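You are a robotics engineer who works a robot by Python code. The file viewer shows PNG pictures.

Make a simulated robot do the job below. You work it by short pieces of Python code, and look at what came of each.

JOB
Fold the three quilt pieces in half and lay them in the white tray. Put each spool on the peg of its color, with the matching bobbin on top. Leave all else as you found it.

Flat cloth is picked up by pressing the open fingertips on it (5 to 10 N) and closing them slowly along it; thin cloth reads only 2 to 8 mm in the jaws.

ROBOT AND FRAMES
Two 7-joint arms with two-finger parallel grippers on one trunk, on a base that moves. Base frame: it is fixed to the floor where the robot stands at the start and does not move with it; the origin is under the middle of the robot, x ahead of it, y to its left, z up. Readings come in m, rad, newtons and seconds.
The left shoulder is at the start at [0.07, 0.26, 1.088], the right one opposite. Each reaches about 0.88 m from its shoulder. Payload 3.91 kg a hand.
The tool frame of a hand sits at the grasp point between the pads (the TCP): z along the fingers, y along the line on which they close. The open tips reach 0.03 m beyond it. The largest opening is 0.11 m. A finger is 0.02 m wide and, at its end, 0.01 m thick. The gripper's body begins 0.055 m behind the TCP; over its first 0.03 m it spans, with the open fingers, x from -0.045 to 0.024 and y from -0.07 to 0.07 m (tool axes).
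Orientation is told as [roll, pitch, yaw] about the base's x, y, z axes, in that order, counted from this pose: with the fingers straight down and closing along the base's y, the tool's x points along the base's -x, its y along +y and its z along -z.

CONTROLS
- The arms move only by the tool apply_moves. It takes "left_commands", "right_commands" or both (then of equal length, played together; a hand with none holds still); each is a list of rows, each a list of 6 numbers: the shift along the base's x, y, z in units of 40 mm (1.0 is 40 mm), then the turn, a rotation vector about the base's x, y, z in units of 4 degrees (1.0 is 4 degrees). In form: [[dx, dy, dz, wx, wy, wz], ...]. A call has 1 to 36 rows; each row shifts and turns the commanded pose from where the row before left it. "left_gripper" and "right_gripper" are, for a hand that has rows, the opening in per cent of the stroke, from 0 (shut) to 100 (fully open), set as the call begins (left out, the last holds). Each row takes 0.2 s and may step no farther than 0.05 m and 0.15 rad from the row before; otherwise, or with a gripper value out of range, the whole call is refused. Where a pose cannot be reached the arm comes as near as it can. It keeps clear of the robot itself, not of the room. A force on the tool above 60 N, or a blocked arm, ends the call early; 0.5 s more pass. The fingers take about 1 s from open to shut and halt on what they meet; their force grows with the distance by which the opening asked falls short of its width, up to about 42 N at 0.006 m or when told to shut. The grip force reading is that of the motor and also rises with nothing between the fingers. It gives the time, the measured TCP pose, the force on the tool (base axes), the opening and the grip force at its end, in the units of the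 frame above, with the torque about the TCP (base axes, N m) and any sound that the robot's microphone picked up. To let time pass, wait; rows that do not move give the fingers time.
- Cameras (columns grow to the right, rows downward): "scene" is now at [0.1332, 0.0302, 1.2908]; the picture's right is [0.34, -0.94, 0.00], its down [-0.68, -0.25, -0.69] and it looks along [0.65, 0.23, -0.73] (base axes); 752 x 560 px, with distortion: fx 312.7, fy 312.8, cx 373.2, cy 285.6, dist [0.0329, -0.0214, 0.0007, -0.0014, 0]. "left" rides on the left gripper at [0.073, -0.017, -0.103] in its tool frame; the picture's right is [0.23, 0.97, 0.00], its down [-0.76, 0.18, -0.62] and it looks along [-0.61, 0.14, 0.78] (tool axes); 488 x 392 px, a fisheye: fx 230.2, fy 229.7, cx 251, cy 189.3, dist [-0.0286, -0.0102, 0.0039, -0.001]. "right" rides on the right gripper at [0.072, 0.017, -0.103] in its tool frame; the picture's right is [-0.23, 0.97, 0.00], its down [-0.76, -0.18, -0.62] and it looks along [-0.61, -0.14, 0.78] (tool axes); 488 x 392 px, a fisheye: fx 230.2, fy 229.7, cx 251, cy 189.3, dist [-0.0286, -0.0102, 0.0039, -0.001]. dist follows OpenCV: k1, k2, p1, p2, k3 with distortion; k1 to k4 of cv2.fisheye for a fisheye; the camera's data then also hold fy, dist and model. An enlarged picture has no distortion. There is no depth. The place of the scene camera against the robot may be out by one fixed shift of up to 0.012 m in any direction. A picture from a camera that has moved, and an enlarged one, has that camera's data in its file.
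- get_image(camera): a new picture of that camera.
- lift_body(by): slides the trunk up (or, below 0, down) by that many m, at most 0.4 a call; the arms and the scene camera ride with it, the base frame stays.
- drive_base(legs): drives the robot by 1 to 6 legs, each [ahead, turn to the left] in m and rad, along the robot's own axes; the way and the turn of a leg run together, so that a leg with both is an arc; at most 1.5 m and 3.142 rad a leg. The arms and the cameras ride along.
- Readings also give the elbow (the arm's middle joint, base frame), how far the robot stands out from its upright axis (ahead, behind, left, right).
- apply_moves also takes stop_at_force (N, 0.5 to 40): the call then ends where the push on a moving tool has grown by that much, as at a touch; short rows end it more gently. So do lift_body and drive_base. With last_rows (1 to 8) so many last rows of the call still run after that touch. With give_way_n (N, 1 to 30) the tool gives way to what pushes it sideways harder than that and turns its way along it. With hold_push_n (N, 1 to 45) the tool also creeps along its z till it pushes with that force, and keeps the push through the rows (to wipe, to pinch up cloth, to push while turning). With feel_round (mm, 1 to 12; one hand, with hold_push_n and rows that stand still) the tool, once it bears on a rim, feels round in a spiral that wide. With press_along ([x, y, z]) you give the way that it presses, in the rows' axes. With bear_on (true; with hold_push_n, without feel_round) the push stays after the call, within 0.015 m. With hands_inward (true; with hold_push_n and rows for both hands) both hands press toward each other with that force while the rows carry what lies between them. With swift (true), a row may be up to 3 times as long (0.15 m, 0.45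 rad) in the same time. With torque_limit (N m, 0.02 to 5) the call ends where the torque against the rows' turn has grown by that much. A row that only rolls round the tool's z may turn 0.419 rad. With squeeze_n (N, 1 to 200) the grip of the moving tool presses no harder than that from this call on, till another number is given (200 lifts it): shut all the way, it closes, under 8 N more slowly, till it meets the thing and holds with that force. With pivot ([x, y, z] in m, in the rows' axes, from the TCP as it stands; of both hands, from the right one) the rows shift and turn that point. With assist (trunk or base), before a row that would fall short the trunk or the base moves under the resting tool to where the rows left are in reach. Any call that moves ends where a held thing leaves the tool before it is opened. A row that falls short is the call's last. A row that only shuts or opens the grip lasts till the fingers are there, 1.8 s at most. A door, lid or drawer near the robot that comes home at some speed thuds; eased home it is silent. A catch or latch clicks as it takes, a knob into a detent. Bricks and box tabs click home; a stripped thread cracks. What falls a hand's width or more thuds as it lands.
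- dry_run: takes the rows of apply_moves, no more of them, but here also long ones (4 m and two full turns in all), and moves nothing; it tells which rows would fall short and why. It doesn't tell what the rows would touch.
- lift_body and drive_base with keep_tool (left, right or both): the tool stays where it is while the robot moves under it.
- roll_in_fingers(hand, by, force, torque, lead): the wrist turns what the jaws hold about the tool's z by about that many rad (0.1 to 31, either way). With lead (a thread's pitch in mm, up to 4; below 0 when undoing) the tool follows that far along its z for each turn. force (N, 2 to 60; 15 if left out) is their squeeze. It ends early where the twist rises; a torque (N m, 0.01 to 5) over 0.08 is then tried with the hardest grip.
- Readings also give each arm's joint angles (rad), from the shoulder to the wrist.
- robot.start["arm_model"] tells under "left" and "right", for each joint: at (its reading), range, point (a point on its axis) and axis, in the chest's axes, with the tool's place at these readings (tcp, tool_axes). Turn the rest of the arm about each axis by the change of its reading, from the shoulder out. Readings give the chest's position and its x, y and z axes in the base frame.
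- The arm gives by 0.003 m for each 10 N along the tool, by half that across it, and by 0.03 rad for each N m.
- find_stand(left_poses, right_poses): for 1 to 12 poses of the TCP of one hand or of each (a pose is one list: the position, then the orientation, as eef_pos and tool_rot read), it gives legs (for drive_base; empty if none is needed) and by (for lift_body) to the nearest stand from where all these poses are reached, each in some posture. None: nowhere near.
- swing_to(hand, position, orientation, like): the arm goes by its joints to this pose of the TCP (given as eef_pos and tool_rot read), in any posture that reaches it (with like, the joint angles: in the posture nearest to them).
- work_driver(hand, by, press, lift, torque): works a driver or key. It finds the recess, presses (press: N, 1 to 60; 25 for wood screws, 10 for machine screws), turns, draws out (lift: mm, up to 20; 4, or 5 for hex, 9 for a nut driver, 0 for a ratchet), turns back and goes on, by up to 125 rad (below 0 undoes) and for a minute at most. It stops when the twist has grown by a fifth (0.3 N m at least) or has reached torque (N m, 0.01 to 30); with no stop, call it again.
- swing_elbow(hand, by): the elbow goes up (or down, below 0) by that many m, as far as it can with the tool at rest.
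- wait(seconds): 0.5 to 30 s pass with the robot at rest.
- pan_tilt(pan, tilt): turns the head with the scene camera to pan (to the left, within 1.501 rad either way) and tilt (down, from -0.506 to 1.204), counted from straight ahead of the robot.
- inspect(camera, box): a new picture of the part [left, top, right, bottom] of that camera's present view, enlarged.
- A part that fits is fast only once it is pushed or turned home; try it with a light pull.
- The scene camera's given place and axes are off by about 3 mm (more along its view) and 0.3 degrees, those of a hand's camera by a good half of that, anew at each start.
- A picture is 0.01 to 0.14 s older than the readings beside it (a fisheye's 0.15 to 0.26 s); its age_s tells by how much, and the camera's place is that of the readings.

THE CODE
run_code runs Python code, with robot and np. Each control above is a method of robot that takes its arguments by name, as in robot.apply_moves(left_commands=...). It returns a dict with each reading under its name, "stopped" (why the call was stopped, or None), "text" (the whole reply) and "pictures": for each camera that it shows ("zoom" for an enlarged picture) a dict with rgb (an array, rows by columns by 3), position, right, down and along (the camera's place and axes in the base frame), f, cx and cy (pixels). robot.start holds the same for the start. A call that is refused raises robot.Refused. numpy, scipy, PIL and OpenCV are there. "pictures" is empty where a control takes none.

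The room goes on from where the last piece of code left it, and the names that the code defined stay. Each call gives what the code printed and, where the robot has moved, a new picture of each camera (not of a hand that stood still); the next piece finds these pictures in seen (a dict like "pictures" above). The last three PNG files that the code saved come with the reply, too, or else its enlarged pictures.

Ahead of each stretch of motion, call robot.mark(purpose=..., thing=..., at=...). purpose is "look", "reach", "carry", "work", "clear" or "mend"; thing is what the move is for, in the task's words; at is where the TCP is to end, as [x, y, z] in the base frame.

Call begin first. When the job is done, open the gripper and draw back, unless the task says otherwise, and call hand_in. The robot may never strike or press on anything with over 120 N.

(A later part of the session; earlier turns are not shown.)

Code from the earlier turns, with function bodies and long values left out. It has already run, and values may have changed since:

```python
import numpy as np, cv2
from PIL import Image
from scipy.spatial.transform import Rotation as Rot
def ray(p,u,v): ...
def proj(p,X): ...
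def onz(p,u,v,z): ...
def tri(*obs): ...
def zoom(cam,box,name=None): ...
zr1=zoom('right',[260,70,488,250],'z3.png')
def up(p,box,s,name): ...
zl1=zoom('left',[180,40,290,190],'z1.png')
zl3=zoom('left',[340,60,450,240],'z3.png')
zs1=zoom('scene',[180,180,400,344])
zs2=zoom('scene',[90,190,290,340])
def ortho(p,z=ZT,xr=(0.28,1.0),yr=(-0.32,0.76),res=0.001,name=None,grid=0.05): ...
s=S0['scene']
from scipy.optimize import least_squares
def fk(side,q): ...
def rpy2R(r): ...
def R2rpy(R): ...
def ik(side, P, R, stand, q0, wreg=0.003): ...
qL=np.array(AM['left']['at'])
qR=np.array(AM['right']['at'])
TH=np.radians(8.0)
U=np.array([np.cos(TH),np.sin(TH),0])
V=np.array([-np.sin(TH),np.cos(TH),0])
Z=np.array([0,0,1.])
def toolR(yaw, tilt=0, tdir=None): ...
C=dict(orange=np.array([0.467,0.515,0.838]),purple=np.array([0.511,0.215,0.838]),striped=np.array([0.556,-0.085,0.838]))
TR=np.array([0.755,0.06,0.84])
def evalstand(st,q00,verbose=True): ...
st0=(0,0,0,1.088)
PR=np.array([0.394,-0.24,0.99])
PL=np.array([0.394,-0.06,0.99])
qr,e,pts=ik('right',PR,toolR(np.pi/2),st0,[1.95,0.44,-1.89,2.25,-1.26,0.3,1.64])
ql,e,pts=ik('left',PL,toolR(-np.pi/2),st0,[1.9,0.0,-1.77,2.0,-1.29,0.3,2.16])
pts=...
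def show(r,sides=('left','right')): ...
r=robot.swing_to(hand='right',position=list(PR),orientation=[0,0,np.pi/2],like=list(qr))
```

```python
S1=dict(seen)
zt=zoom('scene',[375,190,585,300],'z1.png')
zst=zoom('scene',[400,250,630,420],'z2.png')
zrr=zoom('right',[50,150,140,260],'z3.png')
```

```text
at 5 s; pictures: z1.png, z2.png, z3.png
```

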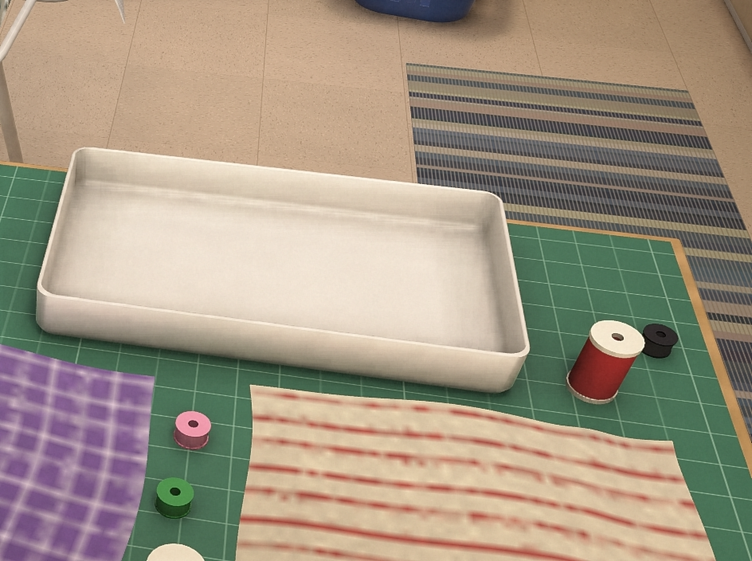

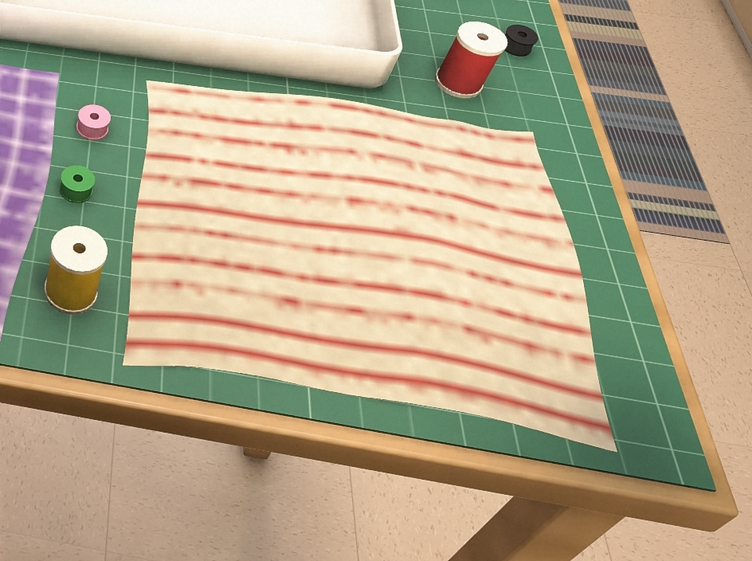

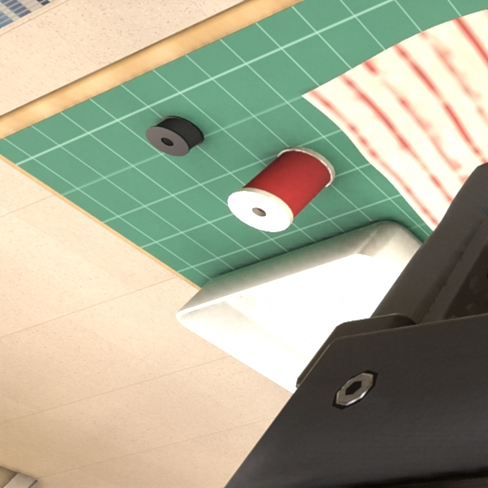

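```python
print('red spool top',tri((zt,617,338),(zrr,259,212)))
print('black bobbin top',tri((zt,660,334),(zrr,167,142)))
print('striped far right',tri((zt,673,441),(zrr,302,96)))
print('tray far right rim',tri((zt,499,196),(zrr,177,316)))
for zz in (0.835,0.84,0.845):
    print(zz,[onz(zt,u,v,zz)[:2].round(4) for u,v in [(73,147),(501,193),(531,357),(35,292)]])
print('tray near bottom',[onz(zt,u,v,0.808)[:2].round(4) for u,v in [(50,333),(280,363),(500,392)]])
print('tray near rim',[onz(zt,u,v,0.84)[:2].round(4) for u,v in [(50,294),(280,324),(510,355)]])
print('tray far floor',[onz(zt,u,v,0.812)[:2].round(4) for u,v in [(85,190),(280,211),(475,232)]])
sc=[onz(zst,u,v,0.809) for u,v in [(123,365),(147,81),(534,132),(617,451)]]
print('striped',np.array(sc))
ortho(S1['scene'],name='o1.png',xr=(0.28,0.92))
```

```text
red spool top (array([ 0.7463, -0.1548,  0.8268]), [0.0011, 0.0011])
black bobbin top (array([ 0.8051, -0.1952,  0.7923]), [0.0009, 0.0009])
striped far right (array([ 0.7107, -0.2013,  0.7852]), [0.0004, 0.0004])
tray far right rim (array([ 0.8874, -0.0812,  0.8205]), [0.0015, 0.0015])
0.835 [array([0.8198, 0.2164]), array([ 0.8656, -0.0784]), array([ 0.6986, -0.1032]), array([0.6557, 0.1909])]
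0.84 [array([0.8123, 0.2144]), array([ 0.8575, -0.0772]), array([ 0.6924, -0.1017]), array([0.65  , 0.1891])]
0.845 [array([0.8047, 0.2123]), array([ 0.8495, -0.076 ]), array([ 0.6862, -0.1003]), array([0.6442, 0.1873])]
tray near bottom [array([0.6514, 0.1786]), array([0.6734, 0.0355]), array([ 0.6932, -0.0944])]
tray near rim [array([0.6513, 0.1798]), array([0.6717, 0.0411]), array([ 0.6901, -0.0901])]
tray far floor [array([0.8037, 0.2011]), array([0.8262, 0.0631]), array([ 0.8478, -0.0691])]
striped [[ 0.4317  0.0199  0.809 ]
 [ 0.6467  0.0489  0.809 ]
 [ 0.6842 -0.1909  0.809 ]
 [ 0.4673 -0.2187  0.809 ]]
at 5 s; pictures: o1.png
```

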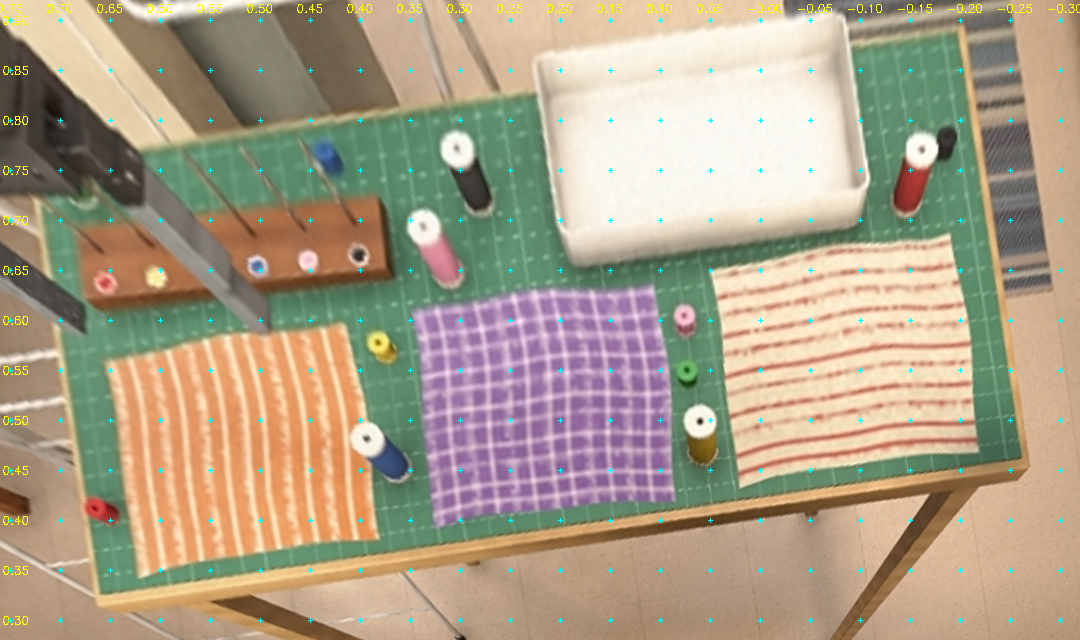

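```python
zr2=zoom('right',[150,60,270,180],'z1.png')
zr3=zoom('right',[195,160,275,240],'z2.png')
zl4=zoom('left',[25,55,125,195],'z3.png')
```

```text
at 5 s; pictures: z1.png, z2.png, z3.png
```

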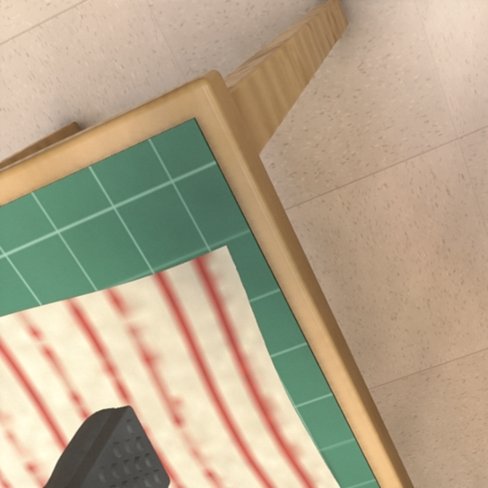

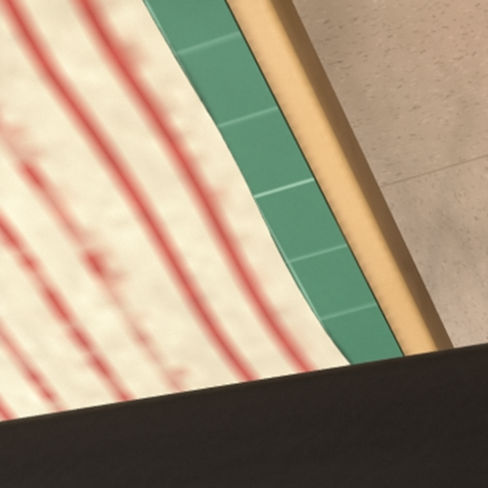

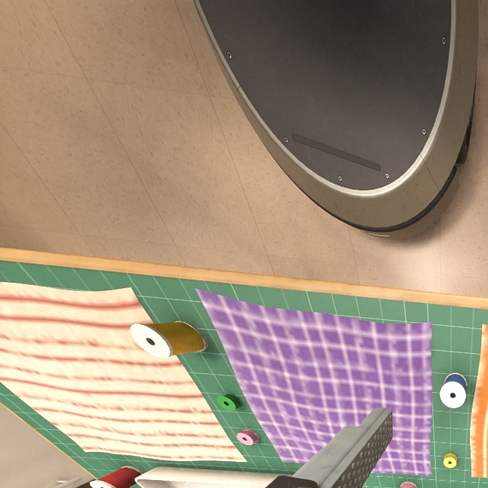

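```python
# camera corrections are kept in each camera's own axes (right, down, along): shift(3), rotvec(3)
CAL={'scene':np.zeros(6),'left':np.zeros(6),'right':np.zeros(6)}
def cor(p,cam,cal=None):
    c=(cal or CAL)[cam];A=np.stack([p['right'],p['down'],p['along']],1)
    u_,_,vt=np.linalg.svd(A);A=u_@vt
    B=A@Rot.from_rotvec(c[3:]).as_matrix()
    q=dict(p);q['position']=np.array(p['position'])+A@c[:3];q['right'],q['down'],q['along']=B[:,0],B[:,1],B[:,2]
    return q
def meta(p): return {k:v for k,v in p.items() if k!='rgb'}
OBS=[]  # name,cam,pic,u,v,sigma px
def add(name,cam,p,u,v,sg=1.5): OBS.append((name,cam,meta(p),u,v,sg))
for n,a,b in [('bl_sp',(zs1,296,368),(zl1,229,263)),('ye_bo',(zs1,391,273),(zl1,221,443)),('re_bo',(zs2,187,330),(zl3,207,247)),('c_oNR',(zs1,215,497),(zl1,308,72)),('c_oFR',(zs1,362,246),(zl1,279,481)),('c_oNL',(zs2,141,440),(zl3,232,144)),('c_pNL',(zs1,312,511),(zl1,173,66)),('c_pFL',(zs1,457,256),(zl1,173,478)),
  ('ye_sp',(zst,79,248),(zl4,151,342)),('gr_bo',(zst,77,178),(zl4,226,403)),('pi_bo',(zst,94,116),(zl4,245,439)),('c_sNL',(zst,123,365),(zl4,132,289)),('c_sFL',(zst,147,81),(zl4,248,463)),('c_pFR',(zst,60,72),(zl4,283,478))]:
    add(n,'scene',*a);add(n,'left',*b)
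OBS=[o for o in OBS if o[0]!='c_pFR']
for n,a,b in [('re_sp',(zt,617,338),(zrr,259,212)),('bk_bo',(zt,660,334),(zrr,167,142)),('c_sFR',(zt,673,441),(zrr,302,96)),('c_sNR',(zst,617,451),(zr2,228,246)),('m_NR',(zst,716,490),(zr2,195,117))]:
    add(n,'scene',*a);add(n,'right',*b)
for n,u,v in [('bl_sp',302,337),('ye_bo',270,380),('c_oNR',310,287),('c_oFR',282,384),('c_pNL',272,302),('ye_sp',128,378),('gr_bo',136,396),('c_sNL',107,358),('c_pNR',136,344)]:
    add(n,'right',zr1,u,v,1.2)
add('c_pNR','left',zl4,196,288)
def bundle(OBS,fixz=None,verbose=True,extra=None):
    names=sorted(set(o[0] for o in OBS));X0={}
    for n in names: X0[n]=tri(*[(cor(o[2],o[1]),o[3],o[4]) for o in OBS if o[0]==n])[0]
    cams=['scene','left','right']
    def un(x): return {c:x[6*i:6*i+6] for i,c in enumerate(cams)},x[18],{n:x[19+3*i:22+3*i] for i,n in enumerate(names)}
    def f(x):
        cal,zt_,X=un(x);r=[]
        for n,c,p,u,v,sg in OBS: r+=list((proj(cor(p,c,cal),X[n])[0]-[u,v])/sg)
        r+=list(cal['scene']/([0.008]*3+[0.005]*3))
        for c in cams[1:]: r+=list(cal[c]/([0.0015,0.0015,0.002]+[0.003]*3))
        for n in names:
            if n.startswith('c_'): r.append((X[n][2]-zt_-0.0015)/0.001)
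            if n.startswith('m_'): r.append((X[n][2]-zt_)/0.0005)
        if fixz: r.append((zt_-fixz)/0.0005)
        if extra: r+=list(extra(cal,zt_,X))
        return np.array(r)
    x0=np.r_[np.concatenate([CAL[c] for c in cams]),0.803,np.concatenate([X0[n] for n in names])]
    s_=least_squares(f,x0,x_scale=0.001,loss='soft_l1',f_scale=2)
    cal,zt_,X=un(s_.x);r=f(s_.x)[:2*len(OBS)].reshape(-1,2)
    if verbose:
        print('zt',zt_,cal,'rms',np.sqrt((r**2).mean()))
        for o,e in zip(OBS,r):
            if np.abs(e).max()>2: print('  big',o[0],o[1],e)
    return cal,zt_,X
cal,zt_,X=bundle(OBS)
for n in X: print(n,X[n])
```

```text
zt 0.7989286111767251 {'scene': array([ 0.002 ,  0.0036, -0.0091, -0.0007,  0.0051, -0.0021]), 'left': array([ 0.    , -0.0003, -0.0004, -0.0004, -0.0015,  0.0012]), 'right': array([-0.0005,  0.0004,  0.0008,  0.    ,  0.002 ,  0.0001])} rms 0.2993908020365324
bk_bo [ 0.7848 -0.1997  0.8067]
bl_sp [0.4515 0.3604 0.8431]
c_oFR [0.5986 0.4128 0.8005]
c_oNL [0.3388 0.6234 0.8004]
c_oNR [0.3798 0.3788 0.8006]
c_pFL [0.6118 0.3451 0.8006]
c_pNL [0.3907 0.3227 0.8005]
c_pNR [0.4173 0.0779 0.8004]
c_sFL [0.6542 0.0411 0.8002]
c_sFR [ 0.6931 -0.2059  0.8003]
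c_sNL [0.4332 0.0118 0.8002]
c_sNR [ 0.4695 -0.2341  0.8005]
gr_bo [0.5419 0.0647 0.8129]
m_NR [ 0.4645 -0.2789  0.799 ]
pi_bo [0.5973 0.0666 0.8121]
re_bo [0.4052 0.6539 0.8108]
re_sp [ 0.7306 -0.1608  0.8382]
ye_bo [0.5697 0.3712 0.8117]
ye_sp [0.4687 0.0496 0.8422]
at 5 s; pictures: none, as the robot has not moved
```

```python
CAL.update(cal);ZT=0.799
cz=cor(zt,'scene')
for zz in (0.828,0.832,0.836):
    print(zz,'rim near',[onz(cz,u,v,zz)[:2].round(4) for u,v in [(50,294),(280,324),(510,355)]])
print('near bottom',[onz(cz,u,v,ZT+0.002)[:2].round(4) for u,v in [(50,333),(280,363),(500,392)]])
TRC=np.array([onz(cz,u,v,0.832) for u,v in [(73,147),(501,193),(531,357),(35,292)]]);print(TRC,TRC.mean(0),np.linalg.norm(np.roll(TRC,1,0)-TRC,axis=1))
d=TRC[0]-TRC[1]+TRC[3]-TRC[2];print('tray yaw',np.degrees(np.arctan2(-d[0],d[1])))
print('far floor',[onz(cz,u,v,ZT+0.004)[:2].round(4) for u,v in [(85,190),(280,211),(475,232)]])
ortho(cor(S1['scene'],'scene'),z=ZT+0.001,name='o1.png',xr=(0.28,0.92))
for zt__ in (1.0,1.05,1.1):
  for seed in ([1.9,0.0,-1.77,2.0,-1.29,0.3,2.16],[2.6,0.0,-1.77,2.0,-0.9,0.3,2.16]):
    PL=np.array([0.40,-0.055,zt__])
    ql,e,pts=ik('left',PL,toolR(-np.pi/2),st0,seed)
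    zs=[fk('left',qL+(ql-qL)*t)[0][2]+1.088 for t in np.linspace(0,1,21)]
    print(zt__,ql.round(2),round(e,4),round(min(zs),3))
```

```text
0.828 rim near [array([0.6627, 0.1768]), array([0.6844, 0.0332]), array([ 0.7041, -0.1031])]
0.832 rim near [array([0.6581, 0.1755]), array([0.6796, 0.0331]), array([ 0.6991, -0.1021])]
0.836 rim near [array([0.6535, 0.1742]), array([0.6748, 0.0331]), array([ 0.6942, -0.101 ])]
near bottom [array([0.6563, 0.1735]), array([0.6794, 0.0272]), array([ 0.7001, -0.1061])]
[[ 0.8234  0.2106  0.832 ]
 [ 0.8718 -0.0892  0.832 ]
 [ 0.7016 -0.114   0.832 ]
 [ 0.6567  0.185   0.832 ]] [0.7634 0.0481 0.832 ] [0.1687 0.3037 0.172  0.3024]
tray yaw 8.855964780371204
far floor [array([0.815, 0.197]), array([0.8389, 0.0552]), array([ 0.862 , -0.0809])]
1.0 [ 2.15 -0.11 -1.64  1.75 -1.32  0.54  1.91] 0.0 0.92
1.0 [ 2.36 -0.14 -1.92  1.8  -0.91  0.66  2.02] 0.0 0.944
1.05 [ 2.25 -0.1  -1.62  1.68 -1.36  0.66  1.84] 0.0001 0.943
1.05 [ 2.45 -0.12 -1.9   1.74 -0.94  0.79  1.97] 0.0001 0.964
1.1 [ 2.36 -0.11 -1.63  1.58 -1.39  0.78  1.74] 0.0001 0.961
1.1 [ 2.55 -0.12 -1.91  1.65 -0.96  0.93  1.91] 0.0001 0.98
at 5 s; pictures: o1.png
```

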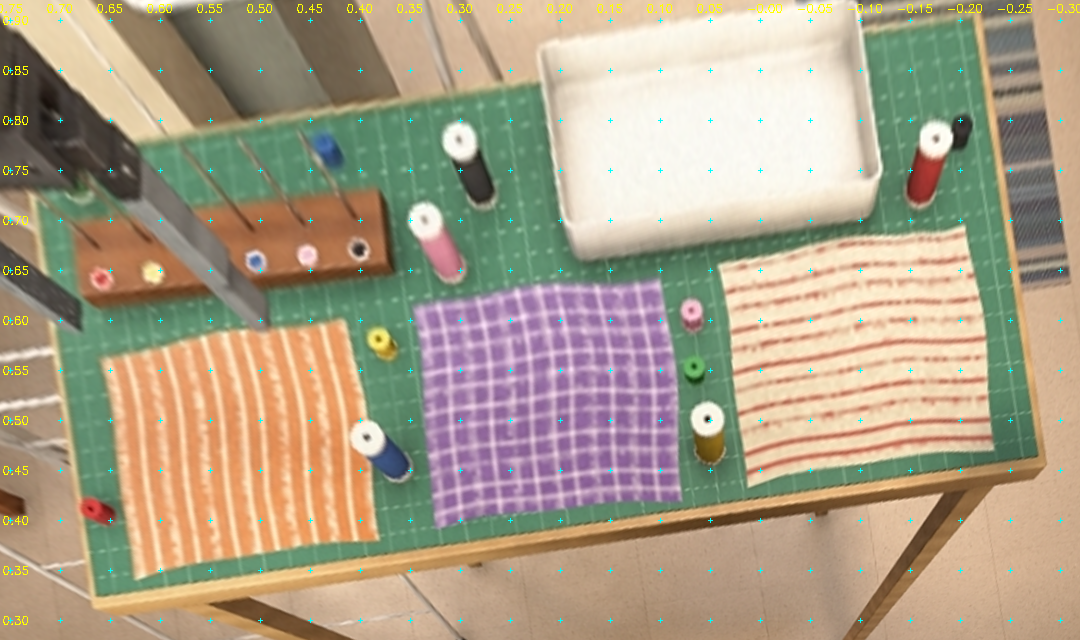

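```python
PL=np.array([0.40,-0.05,1.02])
ql,e,pts=ik('left',PL,toolR(-np.pi/2),st0,[2.7,0.0,-1.8,2.0,-0.85,0.3,2.16]);print(ql,e)
print(min(fk('left',qL+(ql-qL)*t)[0][2]+1.088 for t in np.linspace(0,1,21)))
robot.mark(purpose='reach',thing='striped quilt piece',at=list(PL))
try:
    r=robot.swing_to(hand='left',position=list(PL),orientation=[0,0,-np.pi/2],like=list(ql));show(r);print(r['stands out'])
except robot.Refused as ex: print('refused',ex)
```

```text
[ 2.4312 -0.1246 -1.9505  1.8019 -0.8581  0.7165  2.0272] 4.572884547588965e-05
0.955801232956499
refused it found no way there; nothing moved
at 5 s; pictures: scene
```

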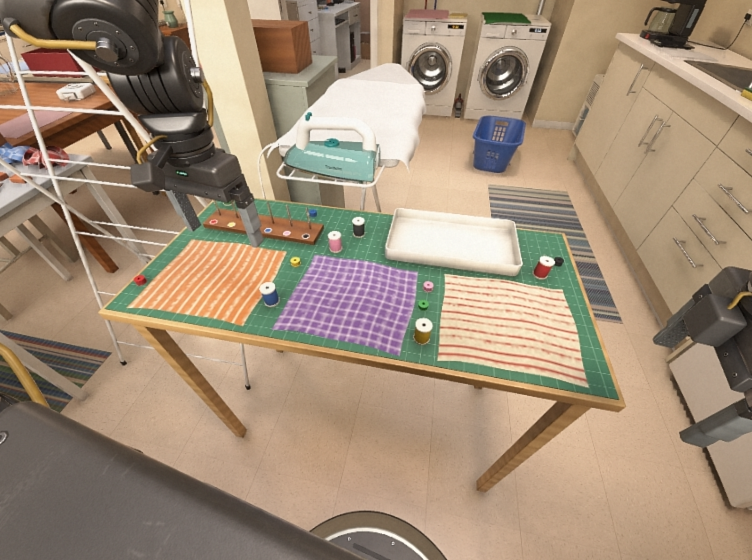

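```python
P0=np.array([0.4328,0.3877,1.0063])
d=(np.array([0.40,-0.05,1.02])-P0)/0.04
rr=robot.dry_run(left_commands=[list(d/12)+[0,0,-22.5/12]]*12);print(rr['text'])
def pathinfo(side,qa,qb):
    ps=np.array([fk(side,qa+(qb-qa)*t)[0] for t in np.linspace(0,1,21)])
    a,b=ps[0],ps[-1];t=np.clip((ps-a)@(b-a)/((b-a)@(b-a)),0,1)
    dev=np.linalg.norm(ps-(a+t[:,None]*(b-a)),axis=1).max()
    dev2=np.linalg.norm(ps-(a+np.linspace(0,1,21)[:,None]*(b-a)),axis=1).max()
    return round(min(a[2],b[2])-ps[:,2].min(),3),round(dev,3),round(dev2,3)
for P in ([0.40,-0.05,1.02],[0.40,0.0,1.08],[0.40,0.1,1.05],[0.40,0.2,1.03],[0.42,0.25,1.02]):
    for seed in ([2.2,0.0,-1.8,2.0,-1.3,0.3,2.16],[2.7,0.0,-1.8,2.0,-0.85,0.3,2.16]):
        q,e,pts=ik('left',np.array(P),toolR(-np.pi/2),st0,seed);print(P,q.round(2),round(e,4),pathinfo('left',qL,q))
```

```text
left hand would fall short: row 6, 7, 8, 9, 10, 11, 12 (row 6: joint 2, 5 at its end (1 is at the shoulder); short by 0.039 m and 0.14 rad; another posture of the arm reaches the last pose; with assist the robot looks for a place from which the rows are in reach)
[0.4, -0.05, 1.02] [ 2.24 -0.09 -1.69  1.76 -1.25  0.61  1.91] 0.0 (np.float64(0.07), np.float64(0.101), np.float64(0.211))
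[0.4, -0.05, 1.02] [ 2.43 -0.12 -1.95  1.8  -0.86  0.72  2.03] 0.0 (np.float64(0.05), np.float64(0.09), np.float64(0.189))
[0.4, 0.0, 1.08] [ 2.35  0.04 -1.67  1.8  -1.3   0.74  1.82] 0.0 (np.float64(0.044), np.float64(0.1), np.float64(0.198))
[0.4, 0.0, 1.08] [ 2.55  0.01 -1.95  1.85 -0.9   0.84  1.94] 0.0001 (np.float64(0.029), np.float64(0.09), np.float64(0.178))
[0.4, 0.1, 1.05] [ 2.31  0.3  -1.7   2.07 -1.29  0.66  1.82] 0.0 (np.float64(0.052), np.float64(0.103), np.float64(0.171))
[0.4, 0.1, 1.05] [ 2.54  0.24 -2.04  2.09 -0.9   0.71  1.87] 0.0 (np.float64(0.042), np.float64(0.094), np.float64(0.155))
[0.4, 0.2, 1.03] [ 2.32  0.56 -1.8   2.23 -1.32  0.61  1.68] 0.0 (np.float64(0.061), np.float64(0.116), np.float64(0.156))
[0.4, 0.2, 1.03] [ 2.56  0.47 -2.17  2.23 -0.97  0.63  1.69] 0.0 (np.float64(0.059), np.float64(0.107), np.float64(0.144))
[0.42, 0.25, 1.02] [ 2.32  0.66 -1.89  2.18 -1.37  0.57  1.49] 0.0001 (np.float64(0.076), np.float64(0.129), np.float64(0.161))
[0.42, 0.25, 1.02] [ 2.56  0.55 -2.28  2.19 -1.02  0.6   1.51] 0.0001 (np.float64(0.076), np.float64(0.12), np.float64(0.148))
at 5 s; pictures: scene
```

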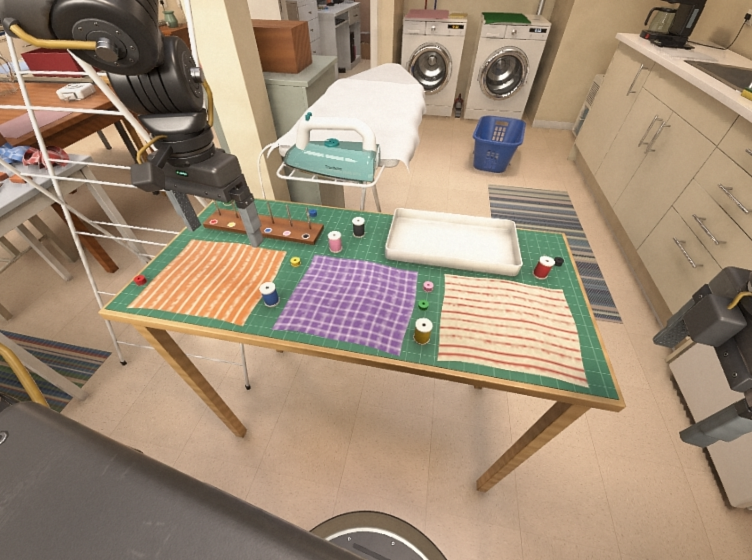

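```python
for P in ([0.40,-0.02,1.08],[0.40,0.0,1.11],[0.40,0.05,1.14]):
    q,e,pts=ik('left',np.array(P),toolR(-np.pi/2),st0,[2.7,0.0,-1.8,2.0,-0.85,0.3,2.16])
    robot.mark(purpose='reach',thing='striped quilt piece',at=P)
    try:
        r=robot.swing_to(hand='left',position=P,orientation=[0,0,-np.pi/2],like=list(q));show(r);print(r['stands out']);break
    except robot.Refused as ex: print(P,'refused',ex)
```

```text
[0.4, -0.02, 1.08] refused it found no way there; nothing moved
[0.4, 0.0, 1.11] refused it found no way there; nothing moved
[0.4, 0.05, 1.14] refused it found no way there; nothing moved
at 5 s; pictures: scene
```

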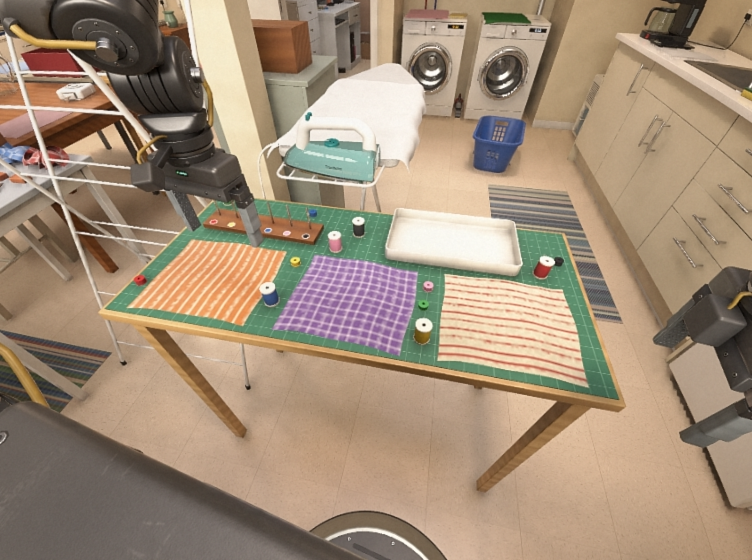

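```python
done=False
cands=[]
for P in ([0.40,-0.05,1.02],[0.40,-0.02,1.08],[0.40,0.05,1.14]):
    for seed in ([3.0,0.0,-2.3,2.0,-0.3,0.8,2.16],[2.2,0.0,-1.6,2.0,-1.4,0.3,2.16],None):
        cands.append((P,seed))
for P,seed in cands:
    kw={}
    if seed is not None:
        q,e,pts=ik('left',np.array(P),toolR(-np.pi/2),st0,seed);kw['like']=[float(a) for a in q];print(q.round(2),pathinfo('left',qL,q))
    robot.mark(purpose='reach',thing='striped quilt piece',at=P)
    try:
        r=robot.swing_to(hand='left',position=P,orientation=[0,0,-np.pi/2],**kw);show(r);print(r['stands out']);done=True;break
    except robot.Refused as ex: print(P,seed,'refused',ex)
```

```text
[ 2.67 -0.25 -2.29  1.84 -0.29  0.79  2.22] (np.float64(0.031), np.float64(0.075), np.float64(0.165))
[0.4, -0.05, 1.02] [3.0, 0.0, -2.3, 2.0, -0.3, 0.8, 2.16] refused it found no way there; nothing moved
[ 2.17 -0.09 -1.6   1.74 -1.37  0.57  1.88] (np.float64(0.079), np.float64(0.106), np.float64(0.218))
[0.4, -0.05, 1.02] [2.2, 0.0, -1.6, 2.0, -1.4, 0.3, 2.16] refused it found no way there; nothing moved
[0.4, -0.05, 1.02] None refused it found no way there; nothing moved
[ 2.77 -0.15 -2.31  1.83 -0.3   0.92  2.16] (np.float64(0.015), np.float64(0.075), np.float64(0.159))
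[0.4, -0.02, 1.08] [3.0, 0.0, -2.3, 2.0, -0.3, 0.8, 2.16] refused it found no way there; nothing moved
[ 2.28 -0.01 -1.57  1.72 -1.43  0.7   1.79] (np.float64(0.051), np.float64(0.104), np.float64(0.211))
[0.4, -0.02, 1.08] [2.2, 0.0, -1.6, 2.0, -1.4, 0.3, 2.16] refused it found no way there; nothing moved
[0.4, -0.02, 1.08] None refused it found no way there; nothing moved
[ 2.9  -0.01 -2.4   1.87 -0.31  1.06  2.02] (np.float64(0.005), np.float64(0.078), np.float64(0.146))
[0.4, 0.05, 1.14] [3.0, 0.0, -2.3, 2.0, -0.3, 0.8, 2.16] refused it found no way there; nothing moved
[ 2.45  0.15 -1.66  1.77 -1.43  0.86  1.65] (np.float64(0.026), np.float64(0.106), np.float64(0.193))
[0.4, 0.05, 1.14] [2.2, 0.0, -1.6, 2.0, -1.4, 0.3, 2.16] refused it found no way there; nothing moved
[0.4, 0.05, 1.14] None refused it found no way there; nothing moved
at 5 s; pictures: scene
```

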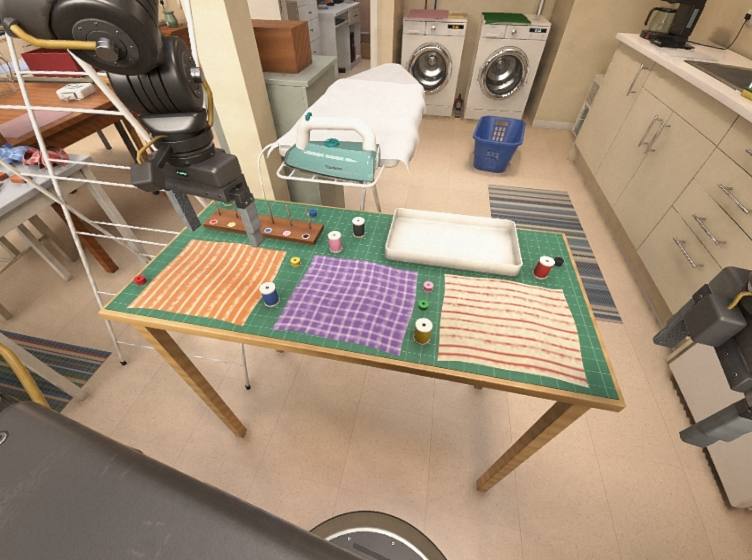

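```python
import time
cands=[]
for P in ([0.46,0.0,1.05],[0.42,0.1,1.06],[0.48,0.1,1.08],[0.42,0.18,1.08],[0.42,0.18,1.15],[0.48,0.2,1.15],[0.42,0.28,1.15]):
    cands.append((P,[2.9,0.0,-2.1,2.0,-0.6,0.8,2.0]))
t0=time.time()
for P,seed in cands:
    q,e,pts=ik('left',np.array(P),toolR(-np.pi/2),st0,seed);print(q.round(2),pathinfo('left',qL,q))
    robot.mark(purpose='reach',thing='striped quilt piece',at=P)
    try:
        r=robot.swing_to(hand='left',position=P,orientation=[0,0,-np.pi/2],like=[float(a) for a in q]);show(r);print(r['stands out']);done=True;break
    except robot.Refused as ex: print(P,'refused',ex,round(time.time()-t0,1))
```

```text
[ 2.57 -0.11 -2.28  1.72 -0.58  0.87  1.92] (np.float64(0.052), np.float64(0.09), np.float64(0.178))
[0.46, 0.0, 1.05] refused it found no way there; nothing moved 0.4
[ 2.69  0.13 -2.32  2.03 -0.6   0.78  1.86] (np.float64(0.04), np.float64(0.089), np.float64(0.148))
[0.42, 0.1, 1.06] refused it found no way there; nothing moved 0.7
[ 2.65  0.06 -2.43  1.79 -0.61  0.91  1.71] (np.float64(0.057), np.float64(0.097), np.float64(0.165))
[0.48, 0.1, 1.08] refused it found no way there; nothing moved 1.0
[ 2.78  0.27 -2.45  2.08 -0.66  0.82  1.67] (np.float64(0.044), np.float64(0.098), np.float64(0.14))
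[0.42, 0.18, 1.08] refused it found no way there; nothing moved 1.4
[ 2.9   0.23 -2.49  1.94 -0.68  1.04  1.58] (np.float64(0.028), np.float64(0.099), np.float64(0.144))
[0.42, 0.18, 1.15] refused it found no way there; nothing moved 1.7
[ 2.77  0.2  -2.53  1.73 -0.83  1.06  1.35] (np.float64(0.056), np.float64(0.129), np.float64(0.166))
[0.48, 0.2, 1.15] refused it found no way there; nothing moved 2.1
[ 2.9   0.43 -2.53  1.95 -1.01  0.99  1.22] (np.float64(0.046), np.float64(0.124), np.float64(0.148))
[0.42, 0.28, 1.15] refused it found no way there; nothing moved 2.4
at 5 s; pictures: scene
```

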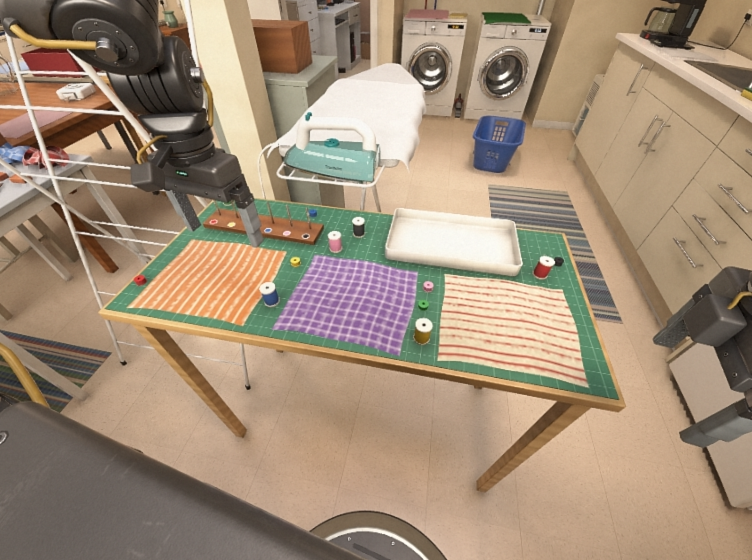

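```python
zw=zoom('right',[0,0,488,392],'z1.png')
HP=np.array([[0,.065,.03],[0,-.065,.03],[0.1,0,-0.103],[0,.1,-.09],[0,-.1,-.09]])
def pathinfo2(side,qa,qb):
    lows=[];tl=[];ps=[]
    for t in np.linspace(0,1,21):
        p,R,pts=fk(side,qa+(qb-qa)*t);lows.append((p+HP@R.T)[:,2].min()+1.088);tl.append(np.degrees(np.arccos(-R[2,2])));ps.append(p)
    return pathinfo(side,qa,qb),round(min(lows),3),round(max(tl))
for P,tilt in (([0.40,0.05,1.14],0),([0.42,0.0,1.22],0),([0.45,0.05,1.2],0.5),([0.5,0.05,1.15],0.8),([0.36,0.1,1.2],0),([0.33,0.1,1.1],0)):
    for seed in ([2.2,0.0,-1.6,2.0,-1.3,0.3,2.16],[2.6,0.0,-2.0,2.0,-0.6,0.8,2.16]):
        q,e,pts=ik('left',np.array(P),toolR(-np.pi/2,tilt,np.array([1.,0,0])),st0,seed);print(P,tilt,q.round(2),round(e,4),[np.round(a,3).tolist() for a in pathinfo2('left',qL,q)])
```

```text
code22:7: RuntimeWarning: invalid value encountered in arccos
  p,R,pts=fk(side,qa+(qb-qa)*t);lows.append((p+HP@R.T)[:,2].min()+1.088);tl.append(np.degrees(np.arccos(-R[2,2])));ps.append(p)
[0.4, 0.05, 1.14] 0 [ 2.45  0.15 -1.66  1.77 -1.43  0.86  1.65] 0.0001 [[0.026, 0.106, 0.193], 0.913, 59]
[0.4, 0.05, 1.14] 0 [ 2.78  0.07 -2.18  1.85 -0.68  1.03  1.88] 0.0 [[0.009, 0.087, 0.159], 0.929, 70]
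[0.42, 0.0, 1.22] 0 [ 2.77 -0.12 -2.12  1.4  -1.13  1.29  1.47] 0.0002 [[0.019, 0.105, 0.207], 0.918, 73]
[0.42, 0.0, 1.22] 0 [ 2.87 -0.12 -2.32  1.5  -0.54  1.34  1.86] 0.0001 [[0.001, 0.089, 0.182], 0.936, 79]
[0.45, 0.05, 1.2] 0.5 [ 2.6   0.15 -1.67  1.81 -1.43  0.5   1.67] 0.0001 [[0.017, 0.112, 0.21], 0.927, 55]
[0.45, 0.05, 1.2] 0.5 [ 2.93  0.05 -2.17  1.87 -0.8   0.67  1.82] 0.0 [[0.005, 0.095, 0.175], 0.937, 65]
[0.5, 0.05, 1.15] 0.8 [ 2.47  0.13 -1.7   2.01 -1.43  0.04  1.87] 0.0 [[0.054, 0.115, 0.22], 0.893, 47]
[0.5, 0.05, 1.15] 0.8 [ 2.85 -0.02 -2.22  2.05 -0.79  0.16  1.97] 0.0 [[0.035, 0.097, 0.18], 0.909, 60]
[0.36, 0.1, 1.2] 0 [ 2.67  0.26 -1.73  1.83 -1.43  1.05  1.56] 0.0001 [[0.0, 0.107, 0.174], 0.943, 60]
[0.36, 0.1, 1.2] 0 [ 2.93  0.2  -2.16  1.89 -0.83  1.17  1.75] 0.0001 [[0.0, 0.093, 0.149], 0.951, 68]
[0.33, 0.1, 1.1] 0 [ 2.37  0.33 -1.46  2.2  -1.35  0.82  2.02] 0.0 [[0.012, 0.093, 0.15], 0.93, 54]
[0.33, 0.1, 1.1] 0 [ 2.8   0.26 -2.06  2.22 -0.69  0.86  2.06] 0.0 [[0.0, 0.082, 0.131], 0.942, 65]
at 5 s; pictures: z1.png
```

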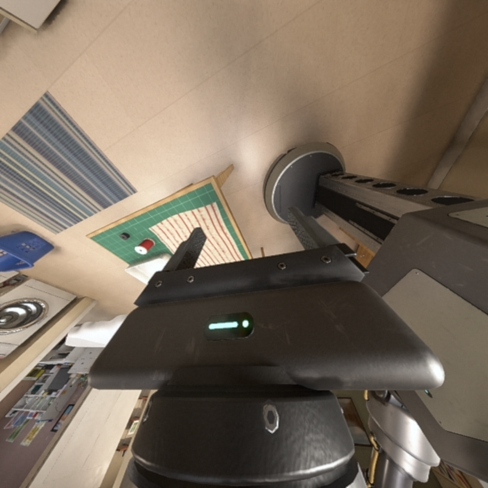

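```python
done=False
for P,tilt in (([0.34,0.0,1.06],0),([0.33,0.1,1.1],0),([0.36,0.1,1.2],0),([0.42,0.0,1.22],0),([0.45,0.05,1.2],0.5),([0.30,0.15,1.2],0)):
    if done: break
    for seed in ([2.6,0.0,-2.0,2.0,-0.6,0.8,2.16],[2.2,0.0,-1.6,2.0,-1.3,0.3,2.16]):
        R=toolR(-np.pi/2,tilt,np.array([1.,0,0]))
        q,e,pts=ik('left',np.array(P),R,st0,seed)
        robot.mark(purpose='reach',thing='striped quilt piece',at=P)
        try:
            r=robot.swing_to(hand='left',position=P,orientation=[float(a) for a in R2rpy(R)],like=[float(a) for a in q]);show(r);print(r['stands out']);done=True;break
        except robot.Refused as ex: print(P,'refused',ex)
```

```text
[0.34, 0.0, 1.06] refused it found no way there; nothing moved
[0.34, 0.0, 1.06] refused it found no way there; nothing moved
[0.33, 0.1, 1.1] refused it found no way there; nothing moved
[0.33, 0.1, 1.1] refused it found no way there; nothing moved
[0.36, 0.1, 1.2] refused it found no way there; nothing moved
[0.36, 0.1, 1.2] refused it found no way there; nothing moved
[0.42, 0.0, 1.22] refused it found no way there; nothing moved
[0.42, 0.0, 1.22] refused it found no way there; nothing moved
[0.45, 0.05, 1.2] refused it found no way there; nothing moved
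[0.45, 0.05, 1.2] refused it found no way there; nothing moved
[0.3, 0.15, 1.2] refused it found no way there; nothing moved
[0.3, 0.15, 1.2] refused it found no way there; nothing moved
at 5 s; pictures: scene
```

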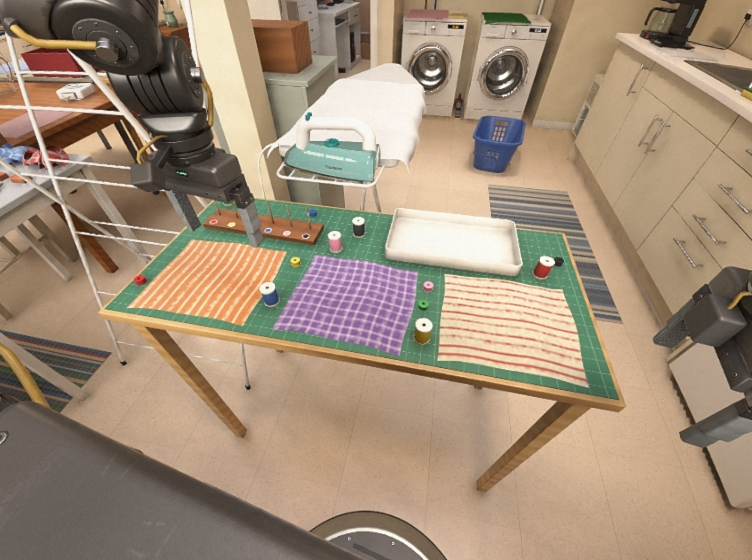

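```python
PL=np.array([0.40,-0.05,1.02])
qf,e,pts=ik('left',PL,toolR(-np.pi/2),st0,[2.3,0.0,-1.8,2.0,-1.1,0.3,2.16]);print(qf)
def pr(side,qa,qb,n=7):
    for t in np.linspace(0,1,n):
        p,R,pts=fk(side,qa+(qb-qa)*t);print('  ',round(t,2),(p+[0,0,1.088]).round(3),R[:,2].round(2),'elb',(pts[3]+[0,0,1.088]).round(2),'wr',(pts[5]+[0,0,1.088]).round(2))
for qm in ([1.4,1.35,-0.95,1.95,-1.2,0.6,2.3],[1.1,1.2,-0.6,1.95,-1.1,0.6,2.3],[1.4,1.2,-0.9,1.9,-1.3,0.6,2.3]):
    qm=np.array(qm);print(qm,pathinfo2('left',qL,qm),pathinfo2('left',qm,qf));pr('left',qL,qm);pr('left',qm,qf)
```

```text
[ 2.3077 -0.0975 -1.7857  1.7739 -1.1096  0.6564  1.948 ]
[ 1.4   1.35 -0.95  1.95 -1.2   0.6   2.3 ] ((np.float64(0.014), np.float64(0.13), np.float64(0.145)), np.float64(0.928), 50) ((np.float64(0.0), np.float64(0.063), np.float64(0.084)), np.float64(0.951), 51)
   0.0 [0.432 0.387 1.006] [ 0.  0. -1.] elb [0.22 0.5  1.34] wr [0.43 0.39 1.2 ]
   0.17 [0.409 0.46  1.035] [ 0.14 -0.09 -0.99] elb [0.13 0.55 1.32] wr [0.38 0.48 1.22]
   0.33 [0.386 0.5   1.033] [ 0.26 -0.23 -0.94] elb [0.07 0.59 1.27] wr [0.34 0.54 1.21]
   0.5 [0.383 0.505 1.013] [ 0.34 -0.39 -0.86] elb [0.05 0.62 1.2 ] wr [0.32 0.58 1.18]
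   0.67 [0.402 0.478 0.995] [ 0.37 -0.55 -0.75] elb [0.06 0.64 1.13] wr [0.33 0.58 1.14]
   0.83 [0.434 0.427 0.995] [ 0.33 -0.67 -0.67] elb [0.11 0.64 1.09] wr [0.37 0.55 1.12]
   1.0 [0.465 0.365 1.015] [ 0.25 -0.73 -0.64] elb [0.18 0.62 1.09] wr [0.42 0.5  1.14]
   0.0 [0.465 0.365 1.015] [ 0.25 -0.73 -0.64] elb [0.18 0.62 1.09] wr [0.42 0.5  1.14]
   0.17 [0.488 0.27  1.03 ] [ 0.09 -0.77 -0.63] elb [0.26 0.59 1.1 ] wr [0.47 0.42 1.15]
   0.33 [0.489 0.177 1.046] [-0.05 -0.73 -0.68] elb [0.33 0.53 1.13] wr [0.5  0.32 1.18]
   0.5 [0.472 0.093 1.056] [-0.15 -0.62 -0.77] elb [0.38 0.46 1.18] wr [0.5  0.21 1.2 ]
   0.67 [0.445 0.026 1.055] [-0.18 -0.45 -0.88] elb [0.4  0.37 1.24] wr [0.48 0.11 1.22]
   0.83 [ 0.418 -0.022  1.041] [-0.13 -0.23 -0.96] elb [0.39 0.28 1.3 ] wr [0.44 0.02 1.22]
   1.0 [ 0.4  -0.05  1.02] [ 0. -0. -1.] elb [0.35 0.19 1.33] wr [ 0.4  -0.05  1.21]
[ 1.1   1.2  -0.6   1.95 -1.1   0.6   2.3 ] ((np.float64(0.003), np.float64(0.095), np.float64(0.137)), np.float64(0.938), 63) ((np.float64(0.0), np.float64(0.053), np.float64(0.095)), np.float64(0.974), 64)
   0.0 [0.432 0.387 1.006] [ 0.  0. -1.] elb [0.22 0.5  1.34] wr [0.43 0.39 1.2 ]
   0.17 [0.417 0.445 1.029] [ 0.14 -0.14 -0.98] elb [0.14 0.56 1.31] wr [0.39 0.47 1.22]
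   0.33 [0.405 0.474 1.027] [ 0.27 -0.3  -0.91] elb [0.09 0.6  1.25] wr [0.35 0.53 1.2 ]
   0.5 [0.409 0.472 1.014] [ 0.35 -0.48 -0.8 ] elb [0.07 0.63 1.18] wr [0.34 0.56 1.17]
   0.67 [0.431 0.439 1.004] [ 0.38 -0.64 -0.67] elb [0.09 0.64 1.11] wr [0.36 0.56 1.13]
   0.83 [0.461 0.38  1.011] [ 0.33 -0.78 -0.54] elb [0.15 0.63 1.06] wr [0.4  0.53 1.11]
   1.0 [0.486 0.303 1.038] [ 0.22 -0.87 -0.45] elb [0.22 0.61 1.04] wr [0.44 0.47 1.12]
   0.0 [0.486 0.303 1.038] [ 0.22 -0.87 -0.45] elb [0.22 0.61 1.04] wr [0.44 0.47 1.12]
   0.17 [0.493 0.21  1.05 ] [ 0.03 -0.9  -0.44] elb [0.3  0.56 1.05] wr [0.49 0.38 1.13]
   0.33 [0.479 0.119 1.063] [-0.14 -0.85 -0.51] elb [0.36 0.5  1.09] wr [0.51 0.28 1.16]
   0.5 [0.451 0.041 1.068] [-0.26 -0.72 -0.65] elb [0.4  0.43 1.14] wr [0.5  0.18 1.19]
   0.67 [ 0.42  -0.015  1.058] [-0.28 -0.52 -0.81] elb [0.42 0.36 1.21] wr [0.47 0.08 1.21]
   0.83 [ 0.399 -0.045  1.038] [-0.18 -0.27 -0.94] elb [0.4  0.27 1.28] wr [0.43 0.01 1.22]
   1.0 [ 0.4  -0.05  1.02] [ 0. -0. -1.] elb [0.35 0.19 1.33] wr [ 0.4  -0.05  1.21]
[ 1.4  1.2 -0.9  1.9 -1.3  0.6  2.3] ((np.float64(0.022), np.float64(0.126), np.float64(0.159)), np.float64(0.918), 51) ((np.float64(0.0), np.float64(0.055), np.float64(0.08)), np.float64(0.953), 50)
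   0.0 [0.432 0.387 1.006] [ 0.  0. -1.] elb [0.22 0.5  1.34] wr [0.43 0.39 1.2 ]
   0.17 [0.409 0.462 1.033] [ 0.14 -0.11 -0.98] elb [0.13 0.56 1.31] wr [0.38 0.48 1.22]
   0.33 [0.388 0.5   1.026] [ 0.26 -0.26 -0.93] elb [0.07 0.6  1.25] wr [0.34 0.55 1.2 ]
   0.5 [0.39  0.499 1.002] [ 0.33 -0.44 -0.84] elb [0.06 0.63 1.17] wr [0.33 0.58 1.16]
   0.67 [0.415 0.461 0.985] [ 0.33 -0.6  -0.73] elb [0.09 0.64 1.11] wr [0.35 0.57 1.12]
   0.83 [0.451 0.398 0.99 ] [ 0.26 -0.71 -0.65] elb [0.15 0.63 1.07] wr [0.4  0.53 1.11]
   1.0 [0.479 0.325 1.018] [ 0.15 -0.75 -0.64] elb [0.23 0.6  1.08] wr [0.45 0.47 1.14]
   0.0 [0.479 0.325 1.018] [ 0.15 -0.75 -0.64] elb [0.23 0.6  1.08] wr [0.45 0.47 1.14]
   0.17 [0.492 0.234 1.034] [ 0.01 -0.76 -0.65] elb [0.3  0.56 1.1 ] wr [0.49 0.38 1.16]
   0.33 [0.486 0.148 1.05 ] [-0.11 -0.7  -0.7 ] elb [0.36 0.5  1.14] wr [0.51 0.28 1.18]
   0.5 [0.465 0.072 1.058] [-0.18 -0.59 -0.79] elb [0.39 0.43 1.19] wr [0.5  0.18 1.21]
   0.67 [0.438 0.013 1.054] [-0.19 -0.42 -0.89] elb [0.4  0.36 1.24] wr [0.47 0.09 1.22]
   0.83 [ 0.414 -0.028  1.04 ] [-0.13 -0.22 -0.97] elb [0.39 0.27 1.3 ] wr [0.44 0.01 1.22]
   1.0 [ 0.4  -0.05  1.02] [ 0. -0. -1.] elb [0.35 0.19 1.33] wr [ 0.4  -0.05  1.21]
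at 5 s; pictures: none, as the robot has not moved
```

```python
done=False
for qm in ([1.4,1.2,-0.8,1.95,-1.2,0.6,2.3],[1.1,1.2,-0.55,1.95,-1.1,0.6,2.3],[0.7,1.4,-0.15,1.95,-1.0,0.6,2.3],[0.5,1.7,0.0,2.0,-1.1,0.6,2.4]):
    qm=np.array(qm);p,R,_=fk('left',qm);P=[float(a) for a in p+[0,0,1.088]]
    print(qm,np.round(P,3),pathinfo2('left',qL,qm))
    robot.mark(purpose='reach',thing='striped quilt piece',at=P)
    try:
        r=robot.swing_to(hand='left',position=P,orientation=[float(a) for a in R2rpy(R)],like=[float(a) for a in qm]);show(r);print(r['stands out']);done=True;break
    except robot.Refused as ex: print('refused',ex)
```

```text
[ 1.4   1.2  -0.8   1.95 -1.2   0.6   2.3 ] [0.482 0.305 1.068] ((np.float64(0.0), np.float64(0.113), np.float64(0.15)), np.float64(0.952), 57)
t 8.9 stopped None
left [0.4818 0.3049 1.068 ] [-0.888 -0.501 -0.099] F [ 0.8  0.6 -0.5] w 0.1099 gf 0.0 q [ 1.4   1.19 -0.78  1.95 -1.22  0.6   2.3 ] elb [0.231, 0.604, 1.081]
right [ 0.394  -0.2399  0.9901] [-0.002  0.004  1.573] F [-0.2  0.  -0.1] w 0.1099 gf 0.0 q [ 2.31  0.65 -1.92  2.32 -1.27  0.5   1.64] elb [0.312, -0.467, 1.294]
[0.52, 0.28, 0.68, 0.54]
at 9 s; pictures: scene, left
```

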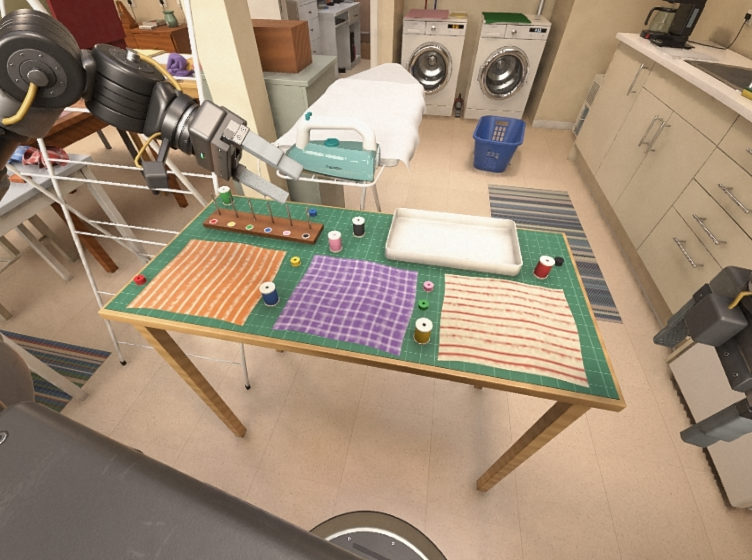

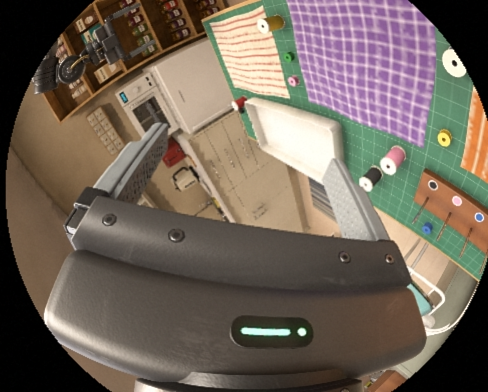

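```python
S2=dict(seen)
zp1=zoom('scene',[198,175,330,255],'z1.png')
zp2=zoom('scene',[285,195,385,275],'z2.png')
zl5=zoom('left',[235,90,345,200],'z3.png')
zl6=zoom('left',[350,115,465,245])
Image.fromarray(np.hstack([zl5['rgb'],zl6['rgb']])).save('z3.png')
```

```text
at 9 s; pictures: z1.png, z2.png, z3.png
```

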